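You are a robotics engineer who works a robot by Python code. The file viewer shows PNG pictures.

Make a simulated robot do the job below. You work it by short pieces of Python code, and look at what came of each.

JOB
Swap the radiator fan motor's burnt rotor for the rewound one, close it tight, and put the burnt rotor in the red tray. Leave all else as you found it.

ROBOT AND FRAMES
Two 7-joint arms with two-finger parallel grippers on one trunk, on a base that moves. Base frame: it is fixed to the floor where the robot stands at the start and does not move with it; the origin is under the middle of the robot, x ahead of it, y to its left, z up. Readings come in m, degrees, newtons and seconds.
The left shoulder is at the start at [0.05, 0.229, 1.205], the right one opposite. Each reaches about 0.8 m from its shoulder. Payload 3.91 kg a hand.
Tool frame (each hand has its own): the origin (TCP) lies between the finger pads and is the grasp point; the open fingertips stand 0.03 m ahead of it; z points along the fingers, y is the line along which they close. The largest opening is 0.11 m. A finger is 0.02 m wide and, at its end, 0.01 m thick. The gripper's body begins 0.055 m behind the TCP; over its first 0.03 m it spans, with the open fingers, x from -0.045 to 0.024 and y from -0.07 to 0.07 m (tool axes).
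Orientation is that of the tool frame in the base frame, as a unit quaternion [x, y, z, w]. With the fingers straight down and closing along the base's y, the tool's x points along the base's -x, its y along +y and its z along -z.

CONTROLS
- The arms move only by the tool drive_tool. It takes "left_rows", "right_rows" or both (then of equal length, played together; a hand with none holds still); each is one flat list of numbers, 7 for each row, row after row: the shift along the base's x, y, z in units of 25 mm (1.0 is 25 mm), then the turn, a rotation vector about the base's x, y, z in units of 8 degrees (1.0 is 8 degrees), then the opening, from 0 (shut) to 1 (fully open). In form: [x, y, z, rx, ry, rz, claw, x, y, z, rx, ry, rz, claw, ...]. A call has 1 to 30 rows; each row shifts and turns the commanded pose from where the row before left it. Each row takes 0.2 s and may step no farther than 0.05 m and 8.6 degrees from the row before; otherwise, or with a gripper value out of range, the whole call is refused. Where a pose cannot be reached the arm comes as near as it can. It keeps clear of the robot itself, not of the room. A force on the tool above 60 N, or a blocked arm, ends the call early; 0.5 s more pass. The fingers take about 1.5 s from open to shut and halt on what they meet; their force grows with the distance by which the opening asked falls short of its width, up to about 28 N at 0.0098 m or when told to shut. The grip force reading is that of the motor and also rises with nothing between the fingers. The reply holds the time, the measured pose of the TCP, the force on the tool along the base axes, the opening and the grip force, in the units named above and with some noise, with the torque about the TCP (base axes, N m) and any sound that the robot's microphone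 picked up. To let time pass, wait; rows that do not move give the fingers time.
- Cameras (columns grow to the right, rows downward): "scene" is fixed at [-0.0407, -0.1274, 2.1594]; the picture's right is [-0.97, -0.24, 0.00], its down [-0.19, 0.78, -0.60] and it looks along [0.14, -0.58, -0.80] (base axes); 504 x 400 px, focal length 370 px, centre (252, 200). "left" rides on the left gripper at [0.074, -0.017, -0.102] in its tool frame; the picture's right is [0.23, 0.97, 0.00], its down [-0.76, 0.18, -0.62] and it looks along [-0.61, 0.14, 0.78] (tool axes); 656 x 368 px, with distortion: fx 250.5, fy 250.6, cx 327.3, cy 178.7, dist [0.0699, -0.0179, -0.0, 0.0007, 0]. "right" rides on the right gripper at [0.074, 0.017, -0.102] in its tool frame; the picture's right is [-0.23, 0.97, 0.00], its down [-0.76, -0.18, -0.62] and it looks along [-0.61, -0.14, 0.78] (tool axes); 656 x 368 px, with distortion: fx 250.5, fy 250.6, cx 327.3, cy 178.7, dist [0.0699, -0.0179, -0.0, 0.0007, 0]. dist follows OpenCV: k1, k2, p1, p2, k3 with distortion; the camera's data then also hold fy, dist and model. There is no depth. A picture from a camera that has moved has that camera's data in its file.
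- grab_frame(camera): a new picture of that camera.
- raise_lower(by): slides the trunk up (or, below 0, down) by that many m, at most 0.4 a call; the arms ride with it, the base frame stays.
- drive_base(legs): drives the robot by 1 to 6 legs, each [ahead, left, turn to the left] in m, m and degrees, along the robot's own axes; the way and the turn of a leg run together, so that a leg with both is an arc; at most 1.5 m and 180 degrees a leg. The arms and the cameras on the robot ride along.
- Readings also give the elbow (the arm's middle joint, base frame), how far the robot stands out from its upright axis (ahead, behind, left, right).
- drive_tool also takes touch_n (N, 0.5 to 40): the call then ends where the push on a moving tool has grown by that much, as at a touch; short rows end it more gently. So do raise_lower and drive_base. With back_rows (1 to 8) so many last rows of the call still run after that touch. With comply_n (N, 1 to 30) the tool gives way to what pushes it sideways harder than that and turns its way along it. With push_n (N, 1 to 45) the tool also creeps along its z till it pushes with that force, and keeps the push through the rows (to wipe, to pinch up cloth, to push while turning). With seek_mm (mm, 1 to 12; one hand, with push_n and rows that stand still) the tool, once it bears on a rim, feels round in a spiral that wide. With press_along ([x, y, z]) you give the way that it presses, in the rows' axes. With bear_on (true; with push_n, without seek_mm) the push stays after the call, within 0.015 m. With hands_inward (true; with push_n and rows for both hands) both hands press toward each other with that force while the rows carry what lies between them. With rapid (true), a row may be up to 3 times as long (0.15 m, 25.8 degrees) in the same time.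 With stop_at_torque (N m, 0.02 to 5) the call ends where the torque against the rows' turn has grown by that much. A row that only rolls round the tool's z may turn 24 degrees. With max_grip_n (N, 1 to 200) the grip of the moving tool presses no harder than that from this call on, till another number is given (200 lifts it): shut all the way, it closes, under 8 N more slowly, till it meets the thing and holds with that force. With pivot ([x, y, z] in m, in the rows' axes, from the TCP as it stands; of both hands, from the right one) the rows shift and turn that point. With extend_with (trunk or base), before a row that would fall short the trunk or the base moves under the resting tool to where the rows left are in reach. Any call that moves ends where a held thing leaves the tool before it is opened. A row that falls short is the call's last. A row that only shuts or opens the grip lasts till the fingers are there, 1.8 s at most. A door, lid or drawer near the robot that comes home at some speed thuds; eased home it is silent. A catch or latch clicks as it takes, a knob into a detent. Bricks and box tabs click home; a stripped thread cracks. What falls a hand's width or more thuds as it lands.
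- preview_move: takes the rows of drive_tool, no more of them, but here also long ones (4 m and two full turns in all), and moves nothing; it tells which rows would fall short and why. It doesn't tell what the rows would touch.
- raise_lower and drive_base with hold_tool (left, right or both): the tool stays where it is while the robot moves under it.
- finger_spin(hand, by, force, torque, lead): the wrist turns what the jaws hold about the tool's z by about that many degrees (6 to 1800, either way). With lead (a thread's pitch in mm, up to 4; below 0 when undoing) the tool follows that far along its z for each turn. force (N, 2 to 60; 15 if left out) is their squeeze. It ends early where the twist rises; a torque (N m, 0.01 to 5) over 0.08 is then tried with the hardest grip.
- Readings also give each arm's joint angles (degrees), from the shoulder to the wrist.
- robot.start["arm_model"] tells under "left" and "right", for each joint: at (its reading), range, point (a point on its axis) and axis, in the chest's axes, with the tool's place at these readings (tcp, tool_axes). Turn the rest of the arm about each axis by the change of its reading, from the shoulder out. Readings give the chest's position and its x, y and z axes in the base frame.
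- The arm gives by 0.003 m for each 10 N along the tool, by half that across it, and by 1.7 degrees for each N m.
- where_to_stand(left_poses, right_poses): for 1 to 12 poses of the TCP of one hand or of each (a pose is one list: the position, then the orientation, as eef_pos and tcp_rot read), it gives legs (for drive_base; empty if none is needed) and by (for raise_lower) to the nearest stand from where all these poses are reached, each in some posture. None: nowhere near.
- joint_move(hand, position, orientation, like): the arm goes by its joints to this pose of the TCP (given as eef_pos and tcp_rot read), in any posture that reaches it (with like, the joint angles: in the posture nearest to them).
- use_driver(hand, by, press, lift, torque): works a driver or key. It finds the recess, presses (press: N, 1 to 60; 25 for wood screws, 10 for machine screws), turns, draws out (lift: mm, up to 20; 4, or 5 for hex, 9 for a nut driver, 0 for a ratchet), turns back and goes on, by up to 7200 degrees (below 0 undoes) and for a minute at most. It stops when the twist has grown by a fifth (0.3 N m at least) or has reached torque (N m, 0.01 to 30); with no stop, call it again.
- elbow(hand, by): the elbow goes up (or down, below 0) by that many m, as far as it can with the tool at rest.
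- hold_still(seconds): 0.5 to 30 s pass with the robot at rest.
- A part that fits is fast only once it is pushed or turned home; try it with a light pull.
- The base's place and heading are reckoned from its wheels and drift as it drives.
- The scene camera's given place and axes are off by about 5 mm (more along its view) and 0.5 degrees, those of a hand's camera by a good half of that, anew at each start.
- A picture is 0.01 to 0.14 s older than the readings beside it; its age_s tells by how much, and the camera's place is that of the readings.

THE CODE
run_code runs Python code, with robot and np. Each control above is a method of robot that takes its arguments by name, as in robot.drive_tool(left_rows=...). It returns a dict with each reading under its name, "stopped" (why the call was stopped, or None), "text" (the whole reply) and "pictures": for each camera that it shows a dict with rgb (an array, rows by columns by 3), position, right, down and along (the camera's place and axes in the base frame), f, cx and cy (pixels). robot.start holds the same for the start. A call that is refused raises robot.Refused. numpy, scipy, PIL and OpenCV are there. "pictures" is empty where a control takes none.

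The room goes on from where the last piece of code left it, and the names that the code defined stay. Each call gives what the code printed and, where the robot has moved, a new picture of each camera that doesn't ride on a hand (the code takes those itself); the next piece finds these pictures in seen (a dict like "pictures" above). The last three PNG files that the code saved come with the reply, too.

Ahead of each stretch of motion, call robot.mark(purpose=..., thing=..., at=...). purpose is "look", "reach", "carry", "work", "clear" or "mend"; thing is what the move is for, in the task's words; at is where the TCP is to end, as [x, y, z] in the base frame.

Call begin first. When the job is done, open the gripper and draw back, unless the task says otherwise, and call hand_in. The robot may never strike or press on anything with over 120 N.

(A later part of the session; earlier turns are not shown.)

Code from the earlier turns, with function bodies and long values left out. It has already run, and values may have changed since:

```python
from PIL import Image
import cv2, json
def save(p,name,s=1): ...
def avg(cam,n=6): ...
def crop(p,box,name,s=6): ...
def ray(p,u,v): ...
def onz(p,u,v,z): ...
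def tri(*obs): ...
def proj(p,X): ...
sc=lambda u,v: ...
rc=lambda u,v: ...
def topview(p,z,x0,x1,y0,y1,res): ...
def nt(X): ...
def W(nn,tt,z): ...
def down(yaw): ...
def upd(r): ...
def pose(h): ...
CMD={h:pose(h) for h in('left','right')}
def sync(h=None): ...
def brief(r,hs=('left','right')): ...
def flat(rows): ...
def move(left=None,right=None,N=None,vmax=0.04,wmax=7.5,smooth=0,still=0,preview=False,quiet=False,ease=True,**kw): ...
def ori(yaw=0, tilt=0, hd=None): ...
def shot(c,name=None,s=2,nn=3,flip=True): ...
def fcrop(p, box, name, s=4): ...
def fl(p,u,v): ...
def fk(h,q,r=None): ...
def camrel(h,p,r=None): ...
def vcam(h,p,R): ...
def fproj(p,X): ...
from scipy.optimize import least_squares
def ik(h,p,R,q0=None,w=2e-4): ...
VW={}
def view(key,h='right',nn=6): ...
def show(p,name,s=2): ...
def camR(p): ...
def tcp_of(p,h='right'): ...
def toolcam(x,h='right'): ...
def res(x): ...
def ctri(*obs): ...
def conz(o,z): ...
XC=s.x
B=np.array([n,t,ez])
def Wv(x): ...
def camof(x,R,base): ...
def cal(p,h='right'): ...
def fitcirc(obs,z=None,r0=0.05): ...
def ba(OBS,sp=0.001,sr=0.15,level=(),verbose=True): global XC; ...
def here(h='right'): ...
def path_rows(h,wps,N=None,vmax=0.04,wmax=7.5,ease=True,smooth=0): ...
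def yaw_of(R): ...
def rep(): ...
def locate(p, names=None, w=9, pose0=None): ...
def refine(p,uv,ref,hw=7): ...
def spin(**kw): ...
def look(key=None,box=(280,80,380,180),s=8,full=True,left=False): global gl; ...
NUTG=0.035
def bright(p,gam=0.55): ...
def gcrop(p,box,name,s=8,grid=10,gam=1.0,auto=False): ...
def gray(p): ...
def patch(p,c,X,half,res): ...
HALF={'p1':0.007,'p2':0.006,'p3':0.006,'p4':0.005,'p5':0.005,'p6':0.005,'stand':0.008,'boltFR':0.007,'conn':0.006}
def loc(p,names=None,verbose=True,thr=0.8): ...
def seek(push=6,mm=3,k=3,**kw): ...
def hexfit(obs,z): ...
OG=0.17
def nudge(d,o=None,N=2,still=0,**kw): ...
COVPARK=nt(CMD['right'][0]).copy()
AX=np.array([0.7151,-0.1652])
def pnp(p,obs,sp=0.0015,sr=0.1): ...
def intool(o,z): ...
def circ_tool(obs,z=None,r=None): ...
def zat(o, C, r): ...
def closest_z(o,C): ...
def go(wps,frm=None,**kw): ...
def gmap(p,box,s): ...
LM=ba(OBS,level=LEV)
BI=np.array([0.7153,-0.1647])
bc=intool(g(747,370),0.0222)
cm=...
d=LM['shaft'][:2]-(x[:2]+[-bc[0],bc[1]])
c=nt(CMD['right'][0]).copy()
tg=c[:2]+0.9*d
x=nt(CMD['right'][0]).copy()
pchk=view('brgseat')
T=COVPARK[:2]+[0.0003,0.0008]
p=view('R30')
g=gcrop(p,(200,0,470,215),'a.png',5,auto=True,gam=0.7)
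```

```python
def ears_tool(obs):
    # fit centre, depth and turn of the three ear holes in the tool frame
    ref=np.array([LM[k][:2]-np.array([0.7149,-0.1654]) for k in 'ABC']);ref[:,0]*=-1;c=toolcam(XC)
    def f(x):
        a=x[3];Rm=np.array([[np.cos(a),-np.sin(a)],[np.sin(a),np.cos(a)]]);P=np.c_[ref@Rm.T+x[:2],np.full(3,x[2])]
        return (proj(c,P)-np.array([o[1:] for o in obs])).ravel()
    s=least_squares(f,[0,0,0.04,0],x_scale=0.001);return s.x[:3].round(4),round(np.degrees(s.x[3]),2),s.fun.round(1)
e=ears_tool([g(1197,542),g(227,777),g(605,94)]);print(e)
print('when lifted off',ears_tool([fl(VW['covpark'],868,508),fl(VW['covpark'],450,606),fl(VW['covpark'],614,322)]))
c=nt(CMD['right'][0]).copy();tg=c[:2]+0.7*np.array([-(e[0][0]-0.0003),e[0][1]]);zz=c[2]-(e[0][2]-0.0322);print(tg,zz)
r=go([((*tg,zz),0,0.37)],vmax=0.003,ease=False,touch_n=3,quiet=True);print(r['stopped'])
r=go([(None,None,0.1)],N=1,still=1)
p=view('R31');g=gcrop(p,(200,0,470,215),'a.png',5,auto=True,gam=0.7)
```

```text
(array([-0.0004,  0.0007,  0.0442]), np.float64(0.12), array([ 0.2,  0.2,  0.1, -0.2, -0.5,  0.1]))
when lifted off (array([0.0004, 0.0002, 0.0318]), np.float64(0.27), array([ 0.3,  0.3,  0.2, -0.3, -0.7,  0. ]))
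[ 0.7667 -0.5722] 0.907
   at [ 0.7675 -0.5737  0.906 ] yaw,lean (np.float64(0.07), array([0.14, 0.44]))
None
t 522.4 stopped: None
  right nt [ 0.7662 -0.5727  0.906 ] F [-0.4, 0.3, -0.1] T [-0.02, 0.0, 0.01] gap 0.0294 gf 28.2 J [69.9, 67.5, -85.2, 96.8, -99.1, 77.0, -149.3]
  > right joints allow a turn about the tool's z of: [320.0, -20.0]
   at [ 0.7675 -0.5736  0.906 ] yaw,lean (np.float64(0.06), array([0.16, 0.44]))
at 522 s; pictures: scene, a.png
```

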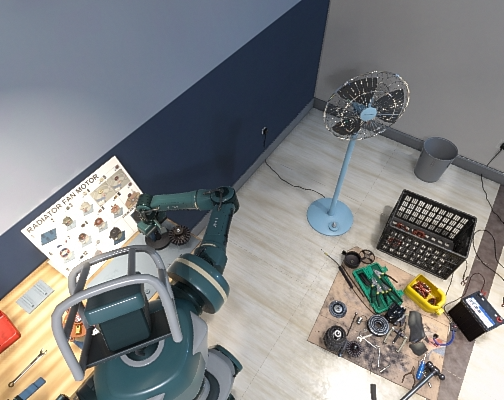

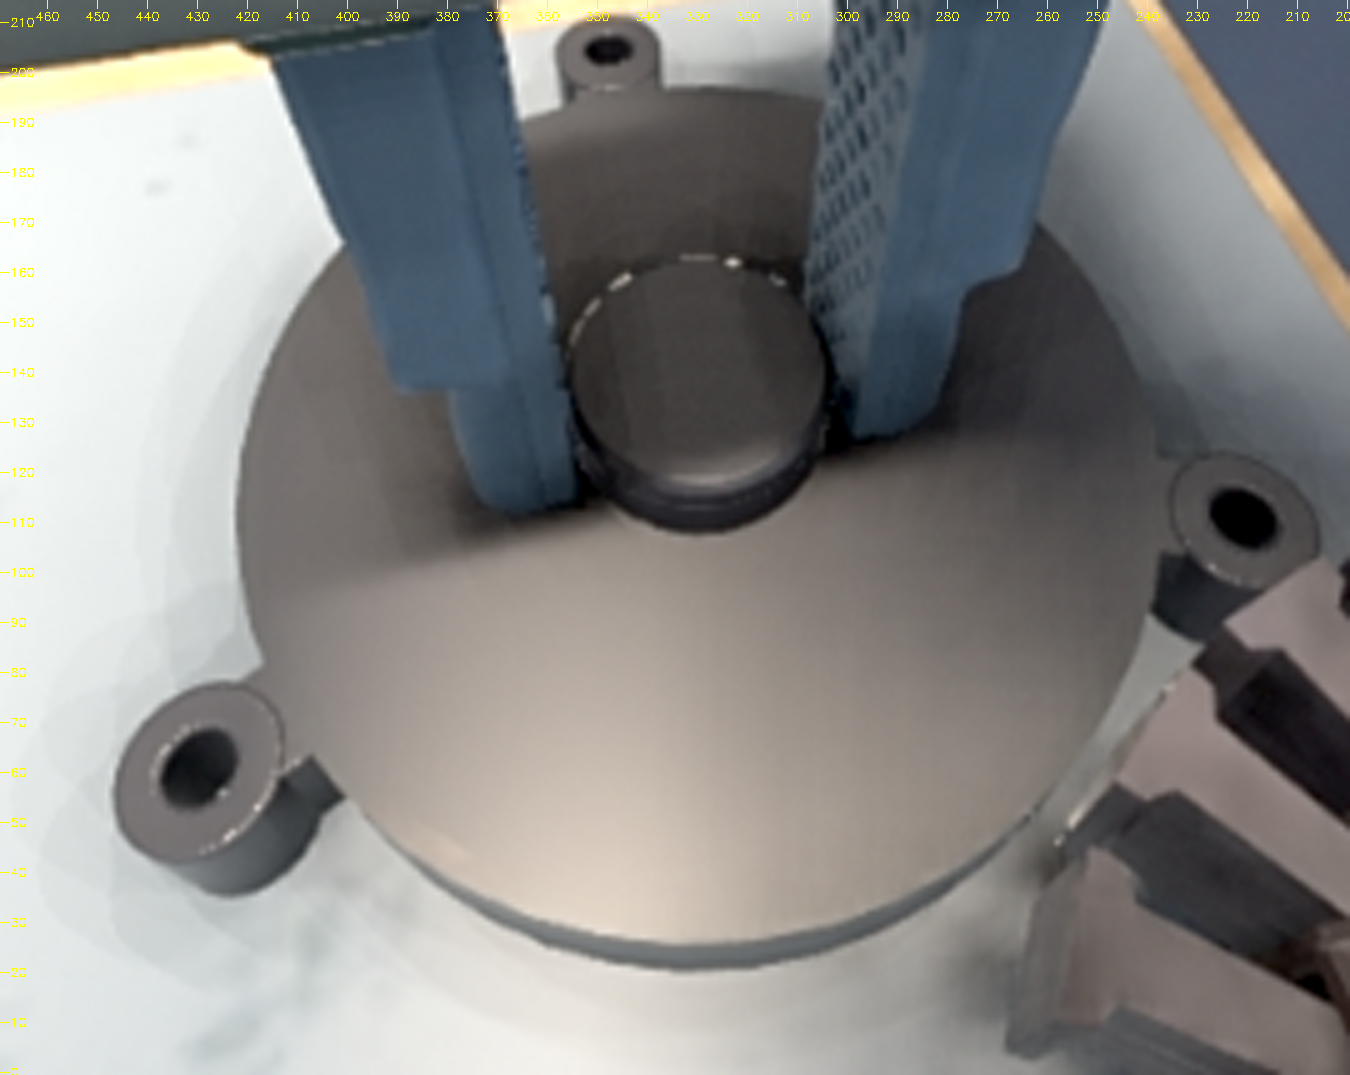

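```python
e=ears_tool([g(1243,519),g(198,768),g(606,48)]);print(e);COVH=e
CI=np.array([0.7149,-0.1654])+[e[0][0],-e[0][1]];print(CI)
c=nt(CMD['right'][0]).copy()
robot.mark(purpose='carry',thing='motor cover',at=list(W(*CI,0.99)))
cmdxy=CI+[0.0003,0.0013]
r=go([(c+[0,0,0.008],0,0.1),(c+[0.002,0.03,0.016],0,0.1)],vmax=0.008,ease=False,smooth=0.5,quiet=True,touch_n=6);print(r['stopped'])
if not r['stopped']:
    r=go([((0.765,-0.51,0.98),0,0.1),((0.745,-0.40,1.045),0,0.1),((*cmdxy,1.047),0,0.1),((*cmdxy,1.033),0,0.1)],smooth=0.7,vmax=0.035,quiet=True)
    r=go([((*cmdxy,1.022),0,0.1)],vmax=0.002,ease=False,touch_n=3,still=1)
    p=view('R32');loc(p,['p1','p3','boltFR']);g=gcrop(p,(200,0,470,215),'a.png',5,auto=True,gam=0.7);gl=gcrop(avg('left',4),(220,20,400,170),'c.png',6,gam=0.8)
```

```text
(array([0.0017, 0.0002, 0.0326]), np.float64(0.18), array([ 0.1,  0.5,  0.3, -0.2, -0.7, -0.4]))
[ 0.7166 -0.1656]
   at [ 0.7683 -0.5433  0.92  ] yaw,lean (np.float64(0.1), array([-0.01,  0.39]))
None
   at [ 0.7158 -0.1676  1.0345] yaw,lean (np.float64(0.02), array([0.11, 0.06]))
t 529.5 stopped: None
  right nt [ 0.7147 -0.1652  1.0218] F [-0.4, 0.3, -1.4] T [0.0, 0.0, -0.02] gap 0.0294 gf 28.3 J [86.3, 10.8, -85.2, 97.6, -93.2, 94.5, -92.8]
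  > right joints allow a turn about the tool's z of: [270.0, -70.0]
   at [ 0.7168 -0.1659  1.0206] yaw,lean (np.float64(0.02), array([0.19, 0.16]))
   loc [ 0.7158 -0.1667  1.021 ] corr mm [-1.  -0.7  0.4] [('p3', 0.98), ('boltFR', 0.98)] rms 0.17
at 529 s; pictures: scene, a.png, c.png
```

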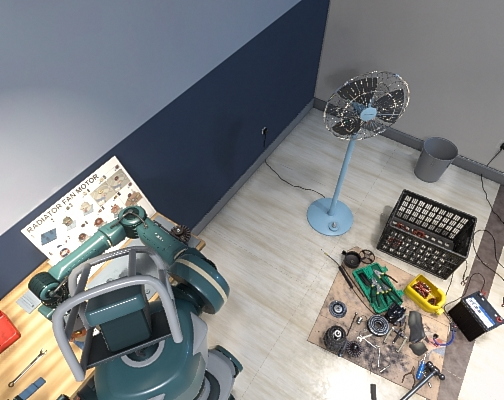

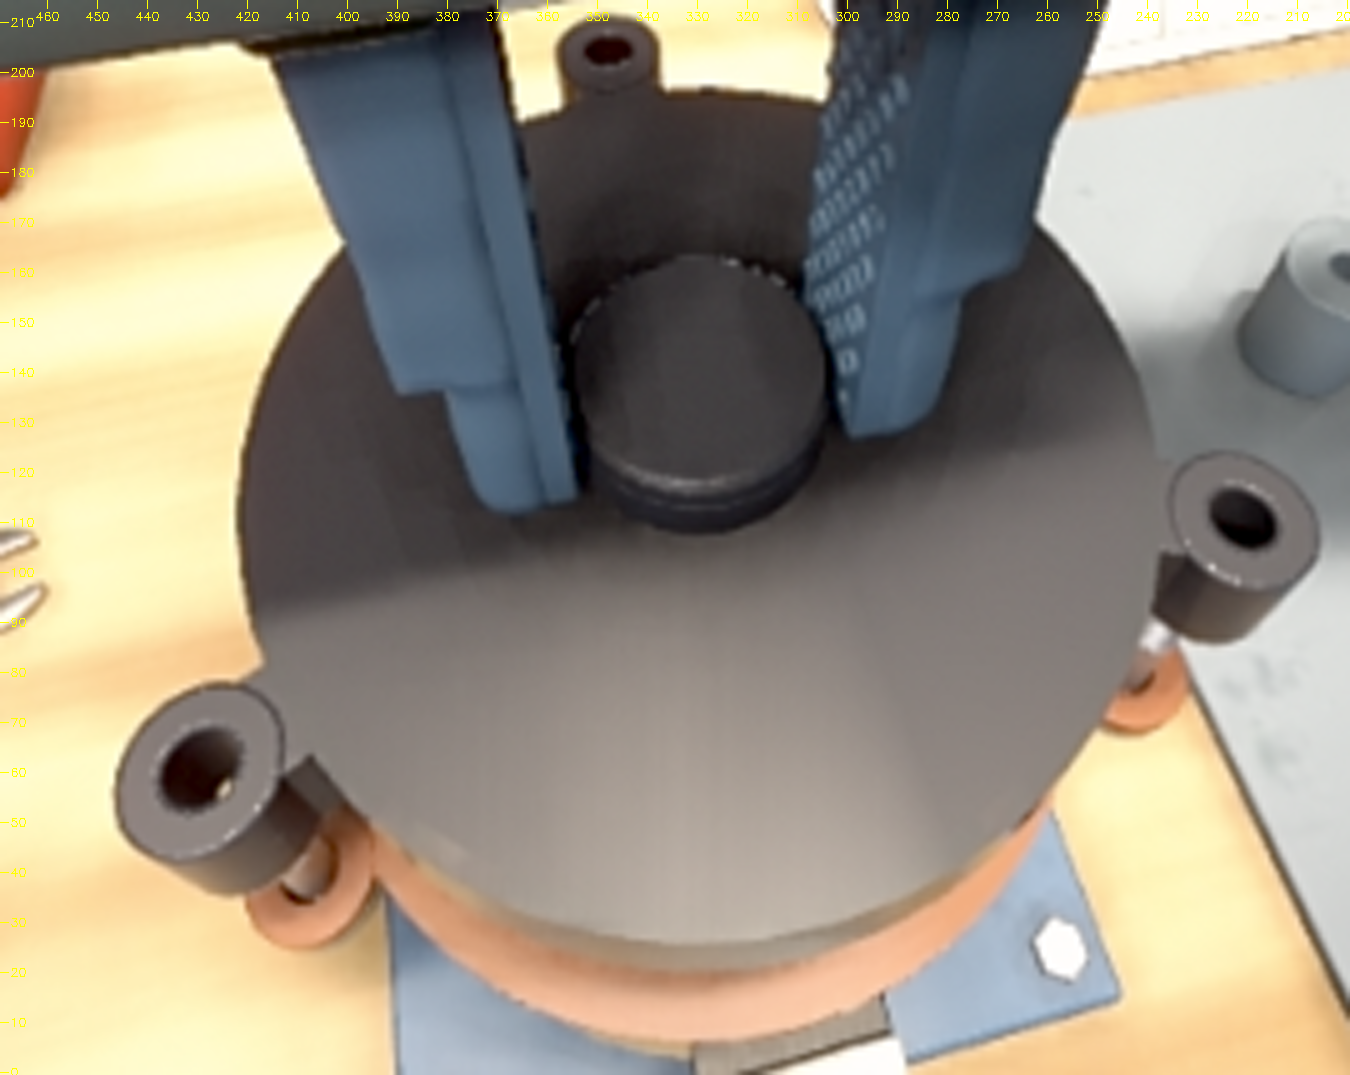

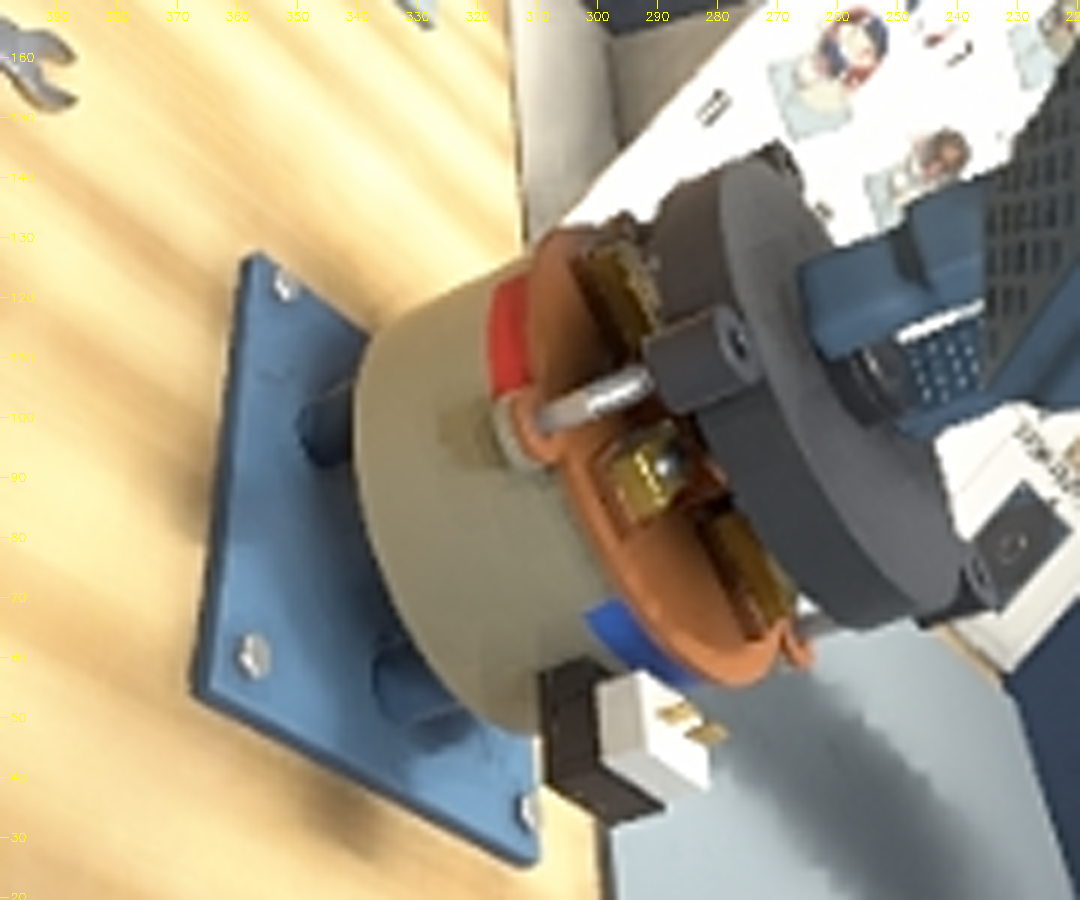

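```python
c=nt(CMD['right'][0]).copy();tg=c[:2]+[0.0006,0.0009]
r=go([((*tg,1.020),0,0.1),((*tg,0.986),0,0.1)],vmax=0.0013,ease=False,touch_n=7)
p=view('R33');loc(p,['p1','p3','boltFR']);g=gcrop(p,(200,0,470,215),'a.png',5,auto=True,gam=0.7);gl=gcrop(avg('left',4),(220,20,400,170),'c.png',6,gam=0.8)
```

```text
t 535.5 stopped: stopped in row 28 (right hand): the force on the tool changed by as much as was asked; the commanded pose now lies on the row's line, as far along as the tool got
  right nt [ 0.716  -0.1653  0.9908] F [0.2, -0.8, -0.2] T [0.08, -0.04, -0.01] gap 0.0294 gf 28.5 J [83.6, 10.8, -87.6, 97.2, -96.2, 91.7, -93.1]
  > right joints allow a turn about the tool's z of: [270.0, -70.0]
  > stopped in row 28 (right hand): the force on the tool changed by as much as was asked; the commanded pose now lies on the row's line, as far along as the tool got
   at [ 0.717  -0.1656  0.9907] yaw,lean (np.float64(0.02), array([0.06, 0.29]))
   loc [ 0.7165 -0.1654  0.9912] corr mm [-0.5  0.2  0.5] [('p3', 0.98), ('boltFR', 0.99)] rms 0.37
at 536 s; pictures: scene, a.png, c.png
```

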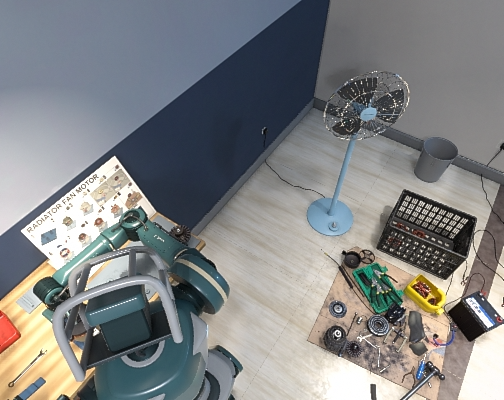

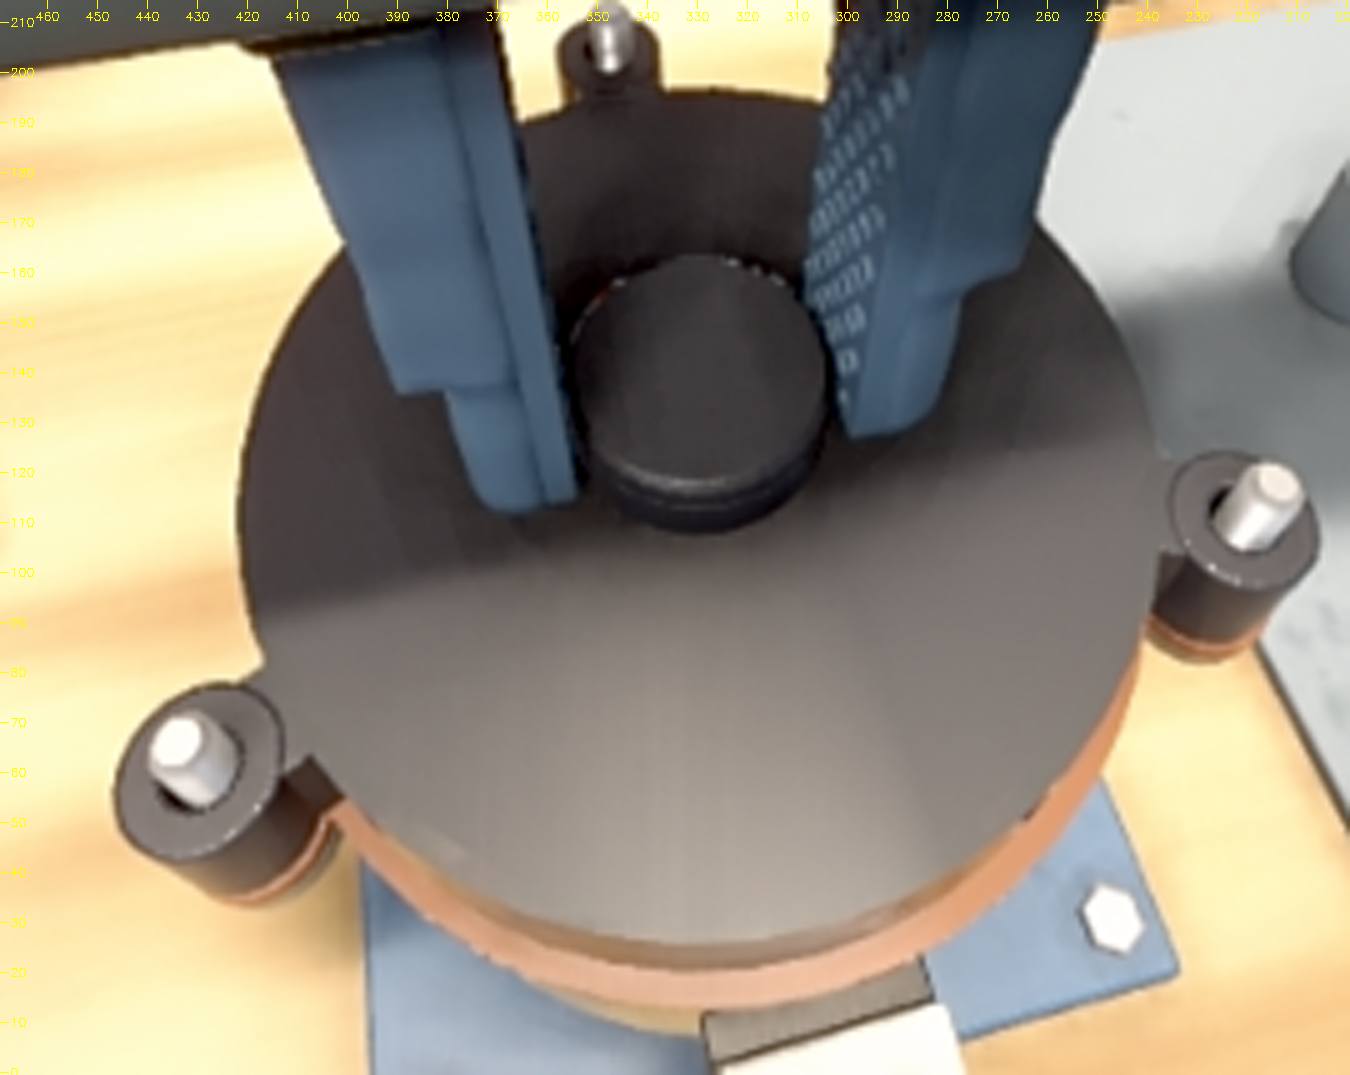

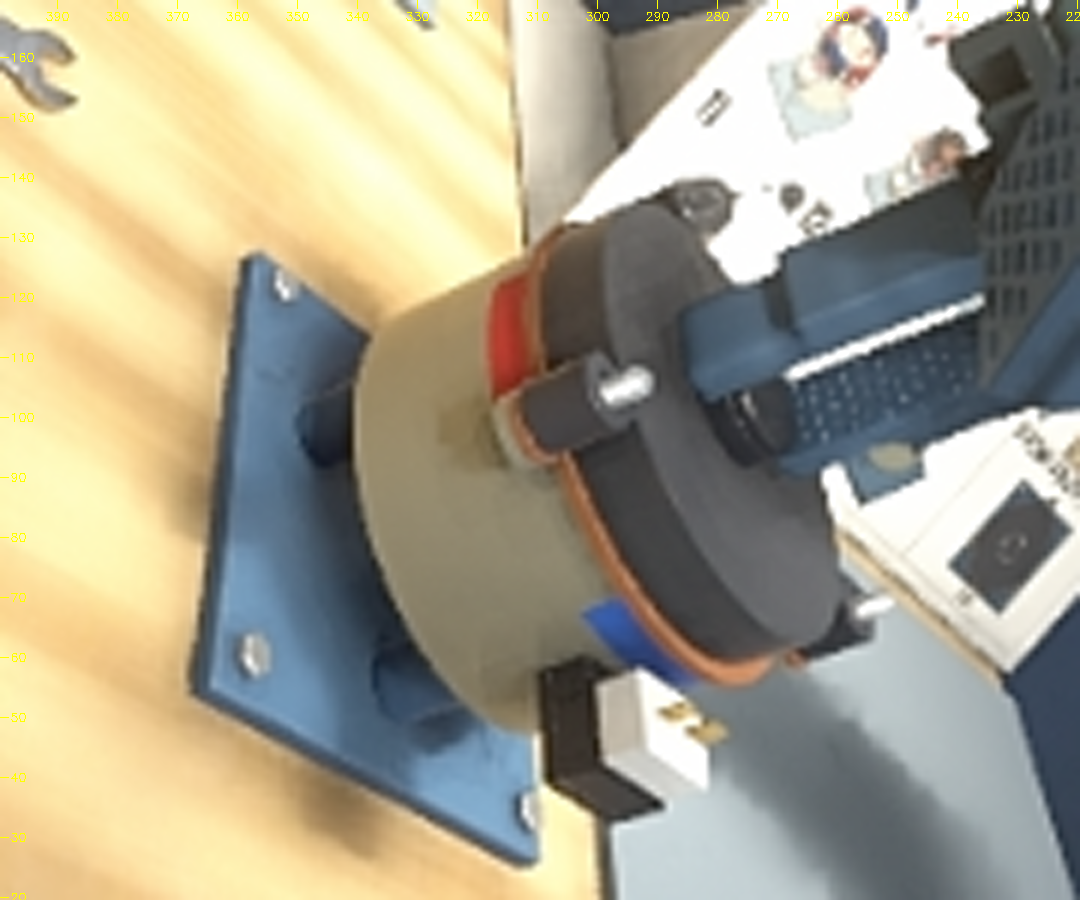

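```python
x=nt(CMD['right'][0]).copy();print(x)
robot.mark(purpose='clear',thing='motor cover',at=list(W(x[0],x[1],1.02)))
r=go([(None,None,0.37)],N=1,quiet=True)
COFF=np.array([0.0006,0.0012])   # commanded minus reached, as of late
T=np.array([0.6423,-0.4257])+COFF
robot.mark(purpose='reach',thing='first nut',at=list(W(0.6423,-0.4257,0.898)))
r=go([((x[0],x[1],1.02),0,0.37),((0.67,-0.32,1.012),0,0.25),((*T,0.95),0,OG),((*T,0.92),0,OG)],smooth=0.5,quiet=True)
r=go([((*T,0.908),0,OG)],vmax=0.003,ease=False,touch_n=3,still=1)
p=view('R34');loc(p,['p1','p2','p3']);g=gcrop(p,(240,90,420,170),'a.png',8,auto=True,gam=0.7)
```

```text
[ 0.7175 -0.1634  0.9907]
   at [ 0.716  -0.1662  0.9912] yaw,lean (np.float64(-0.08), array([0.03, 0.26]))
   at [ 0.6421 -0.4261  0.9195] yaw,lean (np.float64(0.18), array([-0.1 , -0.03]))
t 540.6 stopped: None
  right nt [ 0.6419 -0.4254  0.9076] F [0.4, -0.1, -0.4] T [-0.01, -0.04, -0.02] gap 0.0188 gf 0.2 J [69.7, 63.4, -91.7, 130.8, -109.9, 81.2, -110.4]
  > right joints allow a turn about the tool's z of: [290.0, -60.0]
   at [ 0.6418 -0.4241  0.9079] yaw,lean (np.float64(0.28), array([-0.16,  0.01]))
   loc [ 0.643  -0.4247  0.9078] corr mm [ 1.2 -0.6 -0.1] [('p1', 0.99), ('p2', 0.99), ('p3', 0.98)] rms 0.25
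at 541 s; pictures: scene, a.png
```

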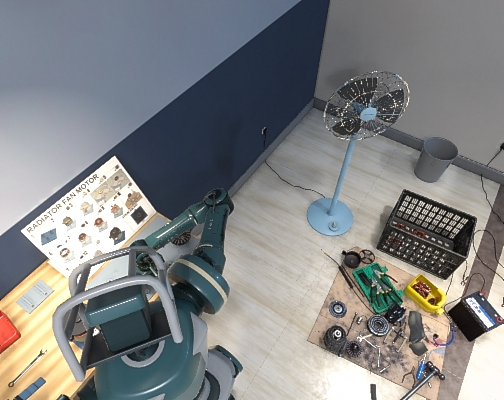

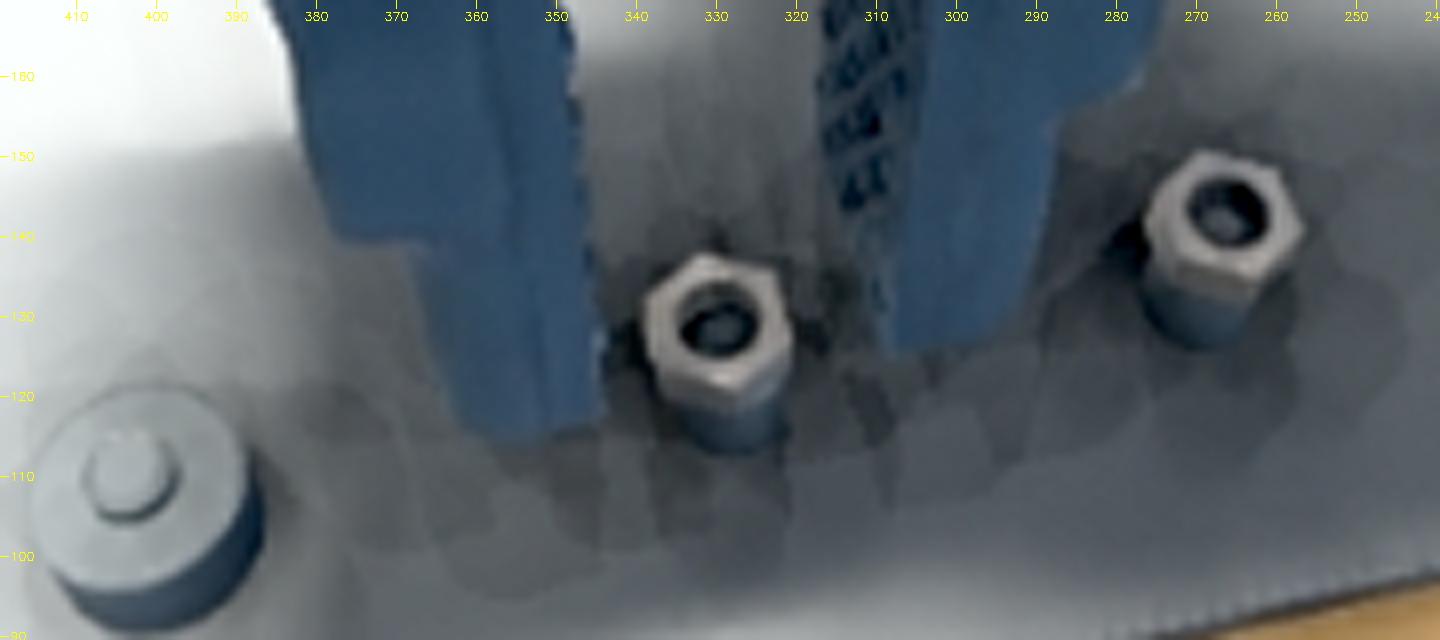

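```python
def picknut(p,o):
    x=nt(p['pose'][0]);e=intool(o,x[2]-0.871);print('nut in tool',e)
    c=nt(CMD['right'][0]).copy();tg=c[:2]+0.8*np.array([-e[0],e[1]])
    r=go([((*tg,c[2]-(x[2]-0.8975)),0,OG)],vmax=0.003,ease=False,touch_n=3,quiet=True);print(r['stopped'])
    r=go([(None,None,NUTG)],N=1,still=1)
    q=view('last');loc(q,['p1','p2','p3']);return q
q=picknut(p,g(718,321));g=gcrop(q,(290,90,370,170),'a.png',10,auto=True,gam=0.7)
```

```text
nut in tool [0.001  0.0002 0.0368]
   at [ 0.6409 -0.4255  0.8978] yaw,lean (np.float64(0.25), array([-0.07, -0.06]))
None
t 542.6 stopped: None
  right nt [ 0.6405 -0.4263  0.8973] F [-0.7, -0.1, 0.6] T [0.0, -0.02, -0.02] gap 0.0093 gf 16.8 J [68.3, 63.2, -92.5, 130.2, -111.8, 80.0, -110.3]
  > right joints allow a turn about the tool's z of: [290.0, -60.0]
   at [ 0.641  -0.4254  0.8977] yaw,lean (np.float64(0.24), array([-0.08, -0.06]))
   loc [ 0.641  -0.4253  0.897 ] corr mm [ 0.1  0.1 -0.7] [('p1', 0.99), ('p2', 0.99), ('p3', 0.96)] rms 0.24
at 543 s; pictures: scene, a.png
```

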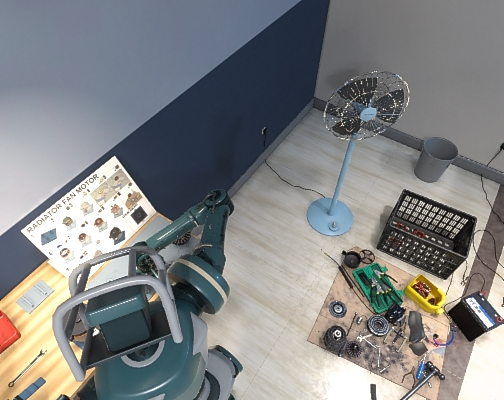

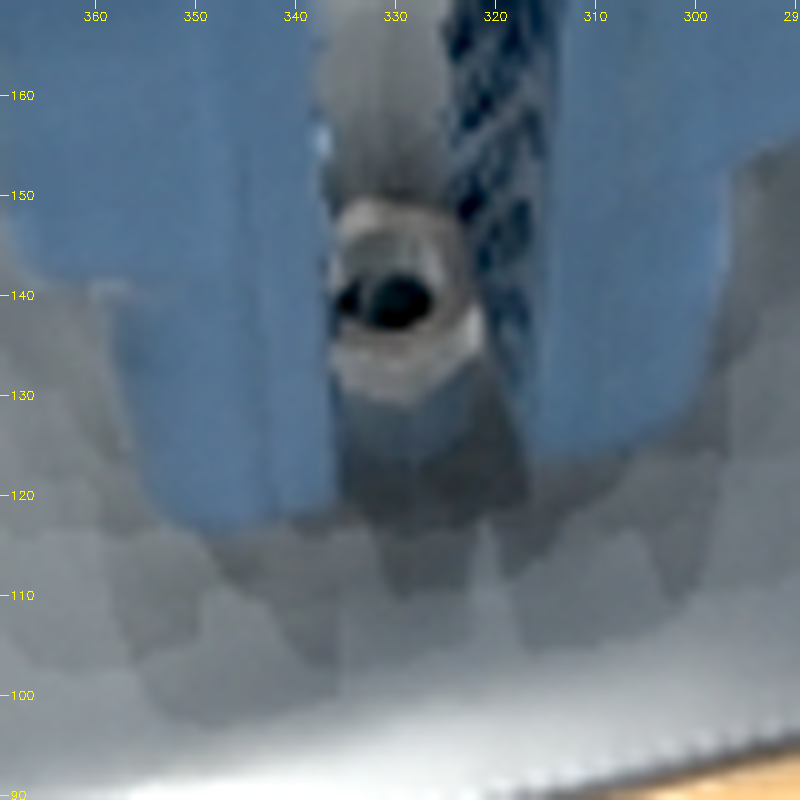

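```python
import inspect
p=view('n1a');show(p,'r.png')
q=avg('left',6);show(q,'l.png')
print(nt(CMD['right'][0]),yaw_of(CMD['right'][1]));rep()
print(HALF)
print([(k,nt(v['pose'][0]).round(4)) for k,v in VW.items() if 'pose' in v])
```

```text
[ 0.6421 -0.4244  0.8977] (np.float64(-0.0), array([0., 0.]))
   at [ 0.641  -0.4254  0.8977] yaw,lean (np.float64(0.24), array([-0.08, -0.06]))
{'p1': 0.007, 'p2': 0.006, 'p3': 0.006, 'p4': 0.005, 'p5': 0.005, 'p6': 0.005, 'stand': 0.008, 'boltFR': 0.007, 'conn': 0.006, 'boltBL': 0.007, 'term': 0.005, 'term2': 0.005}
[('R3', array([ 0.6692, -0.3018,  1.0382])), ('R4', array([ 0.6876, -0.2179,  1.0092])), ('R2', array([ 0.6598, -0.4087,  1.0376])), ('R5', array([ 0.692 , -0.2217,  0.9886])), ('last', array([ 0.641 , -0.4253,  0.897 ])), ('R7', array([ 0.6422, -0.4259,  0.9077])), ('R8', array([ 0.6872, -0.1095,  1.0073])), ('R9', array([ 0.6426, -0.4654,  0.9055])), ('R10', array([ 0.7762, -0.1654,  1.0059])), ('R11', array([ 0.641 , -0.5085,  0.9077])), ('R12', array([ 0.7137, -0.1682,  1.0048])), ('covgrip', array([ 0.7153, -0.1655,  0.9902])), ('covpark', array([ 0.7659, -0.5735,  0.9045])), ('R13', array([ 0.7202, -0.2366,  1.0154])), ('R14', array([ 0.7136, -0.165 ,  1.0074])), ('brg0', array([ 0.7149, -0.1653,  0.9855])), ('R15', array([ 0.714 , -0.1642,  1.0026])), ('R16', array([ 0.7137, -0.1654,  0.9709])), ('R17', array([ 0.7142, -0.1649,  0.9709])), ('plfree', array([ 0.7146, -0.1655,  1.006 ])), ('R18', array([ 0.7152, -0.166 ,  1.002 ])), ('rot0', array([ 0.7146, -0.1658,  0.9688])), ('rotgrip', array([ 0.7146, -0.1657,  0.9689])), ('rot12', array([ 0.7152, -0.1654,  0.9822])), ('rot40', array([ 0.7138, -0.1645,  1.0101])), ('rot115', array([ 0.7162, -0.1646,  1.084 ])), ('nrot40', array([ 0.7157, -0.1676,  1.0115])),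 ('nrotin', array([ 0.7156, -0.1658,  0.9691])), ('R22', array([ 0.7156, -0.1664,  1.0047])), ('R23', array([ 0.7134, -0.1648,  0.9891])), ('R24', array([ 0.7138, -0.1645,  0.9801])), ('R25', array([ 0.7136, -0.165 ,  0.9709])), ('R26', array([ 0.6407, -0.3369,  0.9061])), ('R28', array([ 0.7145, -0.1664,  0.996 ])), ('R29', array([ 0.7153, -0.1658,  0.9848])), ('brgseat', array([ 0.7152, -0.1658,  1.004 ])), ('R32', array([ 0.7158, -0.1667,  1.021 ])), ('R33', array([ 0.7165, -0.1654,  0.9912])), ('R34', array([ 0.643 , -0.4247,  0.9078]))]
at 543 s; pictures: r.png, l.png
```

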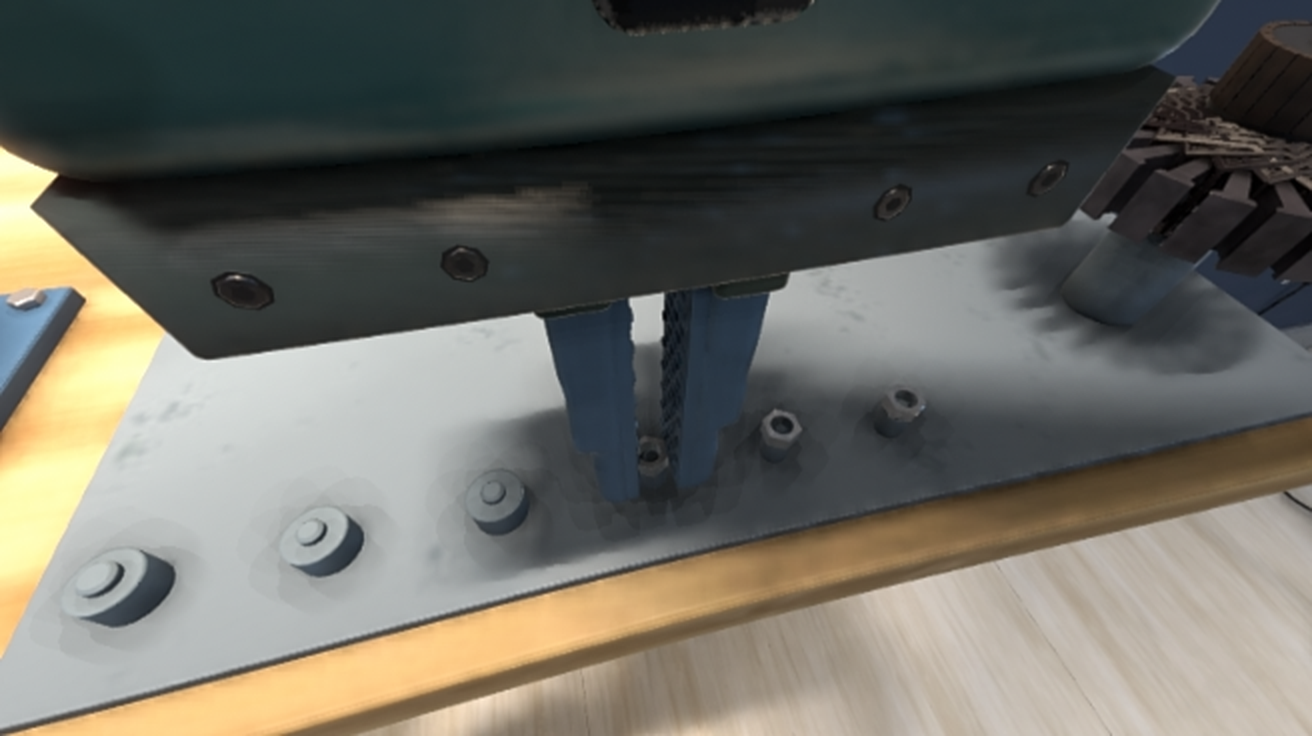

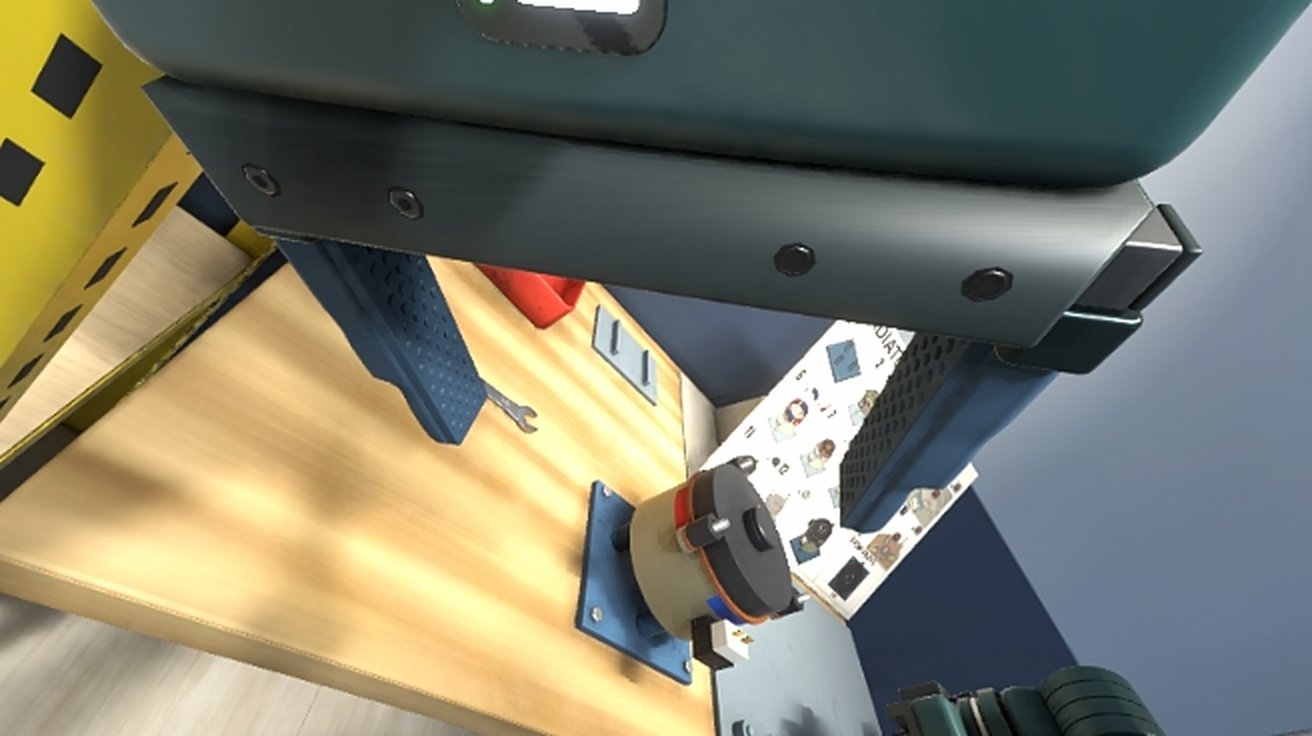

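```python
robot.mark(purpose='carry',thing='first cover nut',at=W(0.6888,-0.2207,0.993).tolist())
c=nt(CMD['right'][0])
go([((c[0],c[1],0.908),0,NUTG)],vmax=0.006,ease=False,quiet=True)
tg=LM['A'][:2]+[-0.001,0]+COFF
go([((0.645,-0.415,0.96),0,NUTG),((0.675,-0.30,1.028),0,NUTG),((*tg,1.028),0,NUTG),((*tg,1.012),0,NUTG)],vmax=0.035,smooth=2,quiet=True)
go([((*tg,1.004),0,NUTG)],vmax=0.003,ease=False)
p=view('N1');loc(p);show(p,'r.png')
g=gcrop(p,(295,105,365,160),'c.png',14,auto=True,gam=0.8)
q=avg('left',6);gl=gcrop(q,(220,20,400,170),'l.png',6)
```

```text
at [ 0.6409 -0.4264  0.9079] yaw,lean (np.float64(0.24), array([-0.23,  0.  ]))
   at [ 0.6884 -0.2192  1.0131] yaw,lean (np.float64(0.2), array([-0.05,  0.  ]))
t 547.0 stopped: None
  right nt [ 0.6891 -0.2205  1.0046] F [-0.3, 0.4, -0.9] T [0.0, 0.02, 0.03] gap 0.0093 gf 17.3 J [84.1, 21.2, -86.0, 110.7, -94.3, 93.8, -90.4]
  > right joints allow a turn about the tool's z of: [260.0, -80.0]
   at [ 0.6896 -0.2201  1.003 ] yaw,lean (np.float64(0.26), array([-0.18, -0.05]))
   loc [ 0.6899 -0.221   1.0029] corr mm [ 0.3 -0.9 -0.1] [('p1', 0.97), ('p2', 0.96), ('p3', 0.98), ('p4', 0.98), ('boltFR', 0.98), ('conn', 0.99)] rms 0.19
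at 547 s; pictures: scene, r.png, c.png, l.png
```

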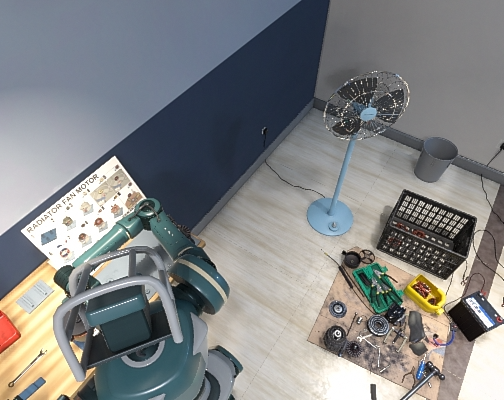

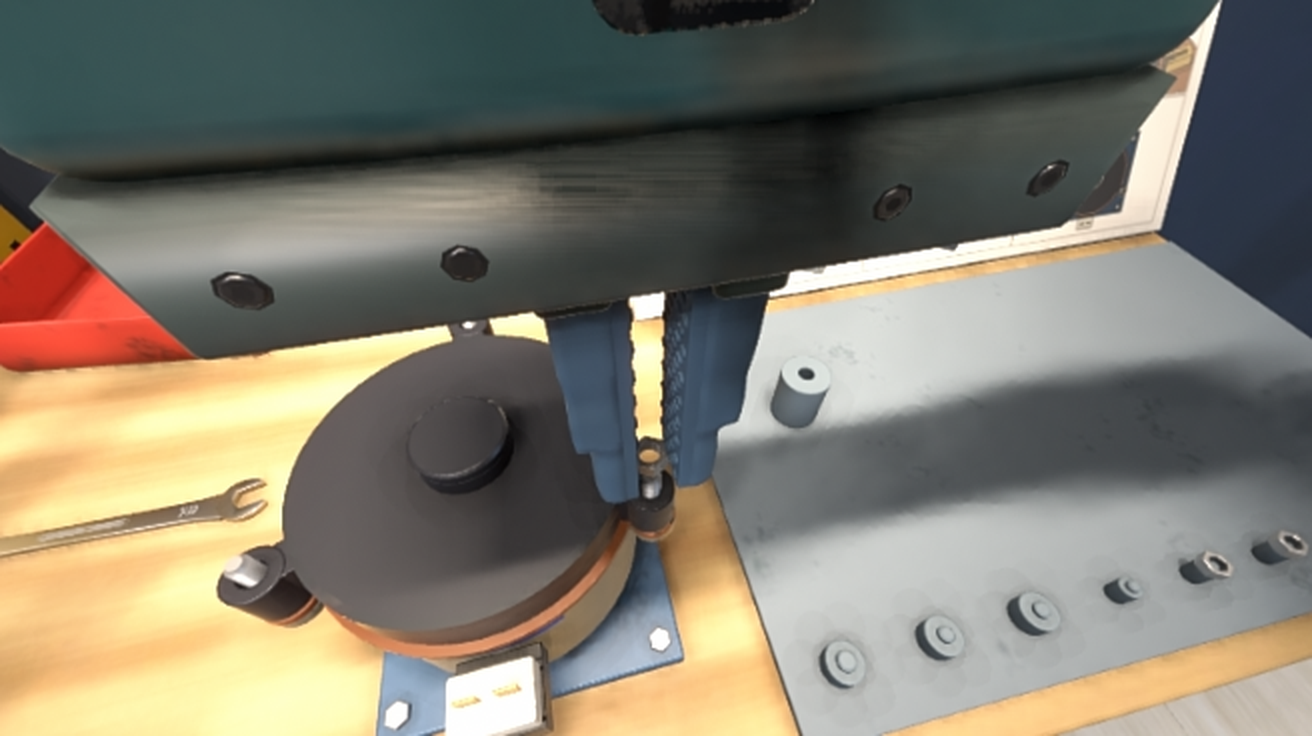

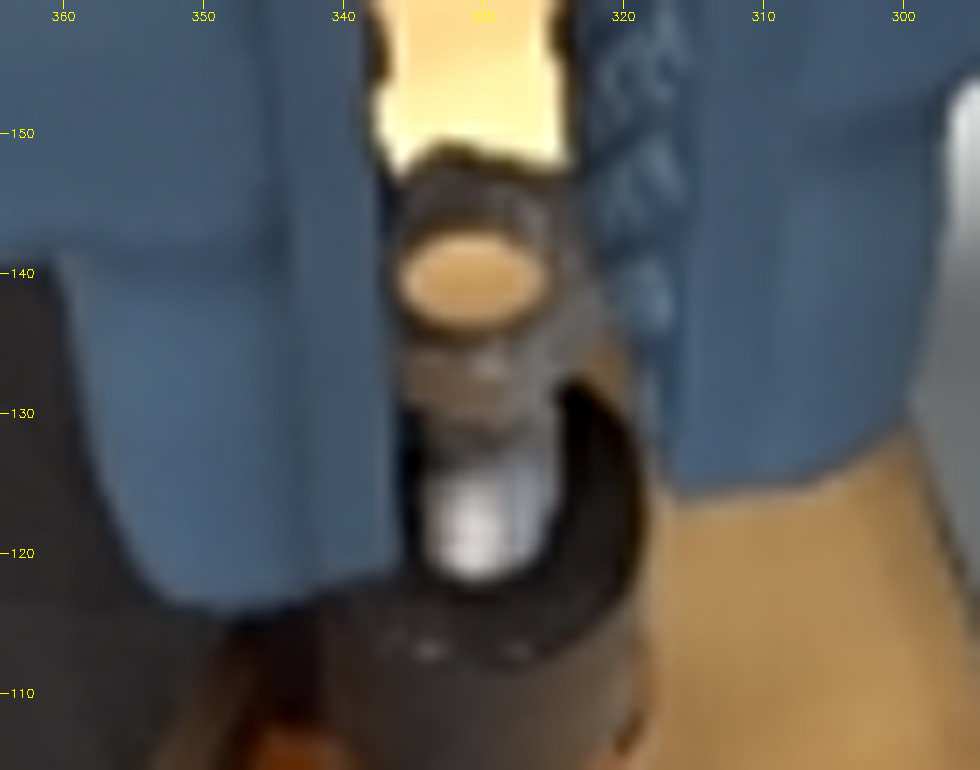

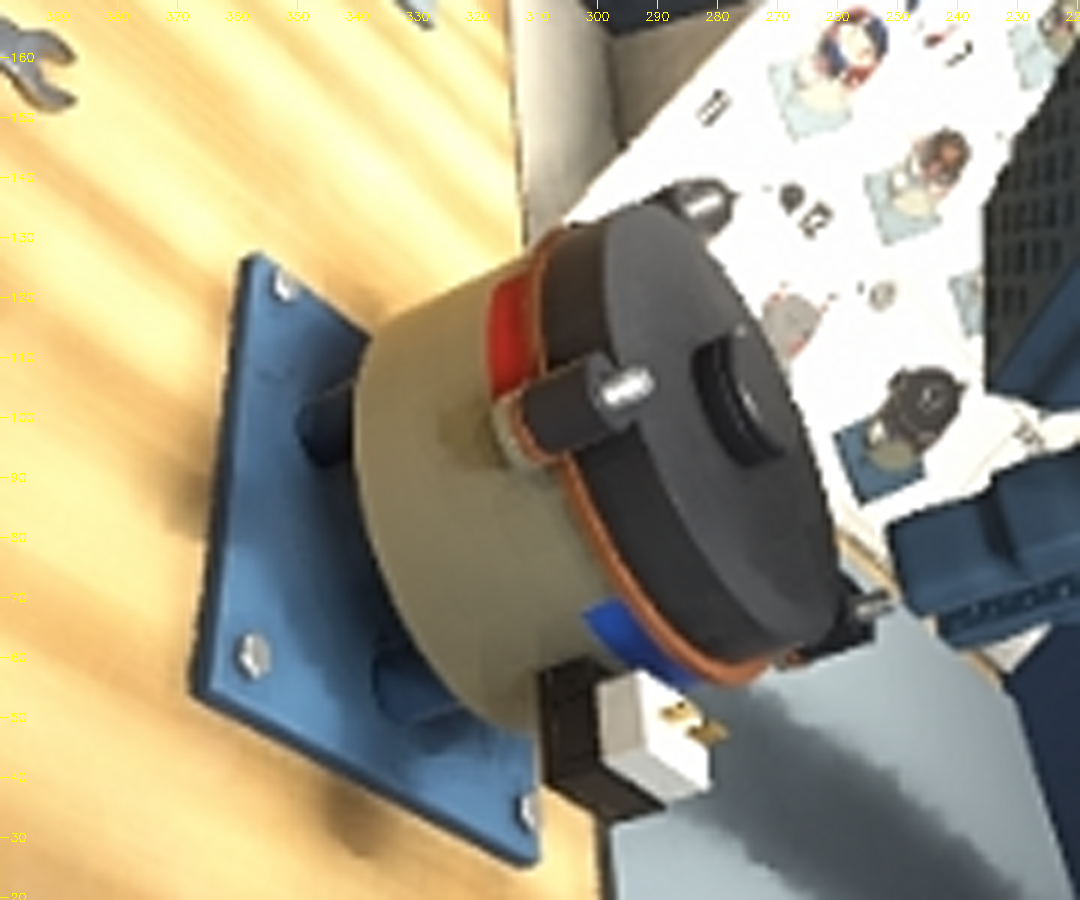

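```python
print('nut mid',intool(g(473,277),0.0285))
print('stud base',intool(g(490,525),1.0029-0.958), conz(g(490,525),0.958))
c=cal(p)
for z in (0.958,0.9664):
    uv=proj(c,Wv(np.r_[LM['A'][:2],z]))[0];print(z,uv,(365-0.5-uv[0])*14,(160-0.5-uv[1])*14)
print('B tip',conz(fl(p,238,568),0.9664),'C tip',conz(fl(p,469,324),0.9664))
```

```text
nut mid [-0.0014  0.0002  0.0285]
stud base [0.0018 0.0002 0.0449] [ 0.688  -0.2208  0.958 ]
0.958 [330.2268 124.6497] 479.82498609122035 487.90414188591114
0.9664 [330.2532 131.0144] 479.45484586124303 398.7979171549033
B tip [ 0.6881 -0.1122  0.9664] C tip [ 0.7652 -0.1684  0.9664]
at 547 s; pictures: none, as the robot has not moved
```

```python
def rect(keys,X,half=0.012,res=0.00005,name='c.png',circ=(0.003,0.0073)):
    ims=[]
    for k in keys:
        q=VW[k];c=cal(q)
        kk=int(round(half/res));a=np.arange(-kk,kk+1)*res;A,Bb=np.meshgrid(-a,-a,indexing='ij')
        uv=proj(c,(np.c_[A.ravel(),Bb.ravel(),np.zeros(A.size)]+X)@B).astype(np.float32)
        im=cv2.remap(q['rgb'],uv[:,0].reshape(A.shape),uv[:,1].reshape(A.shape),cv2.INTER_CUBIC).astype(np.float32)
        im=(255*(im/255)**0.6).astype(np.uint8).copy()
        for r in circ: cv2.circle(im,(kk,kk),int(r/res),(255,0,0),1)
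        cv2.putText(im,k,(5,15),0,0.5,(255,255,0),1);ims.append(im)
    while len(ims)%3: ims.append(np.zeros_like(ims[0]))
    Image.fromarray(np.vstack([np.hstack(ims[i:i+3]) for i in range(0,len(ims),3)])).save(name)
rect(['N1','R8','R10','R12','R33','R4'],np.r_[LM['A'][:2],0.958],name='c.png')
rect(['N1','R8','R10','R12','R33','R4'],np.r_[LM['A'][:2],0.9664],name='d.png')
```

```text
at 547 s; pictures: c.png, d.png
```

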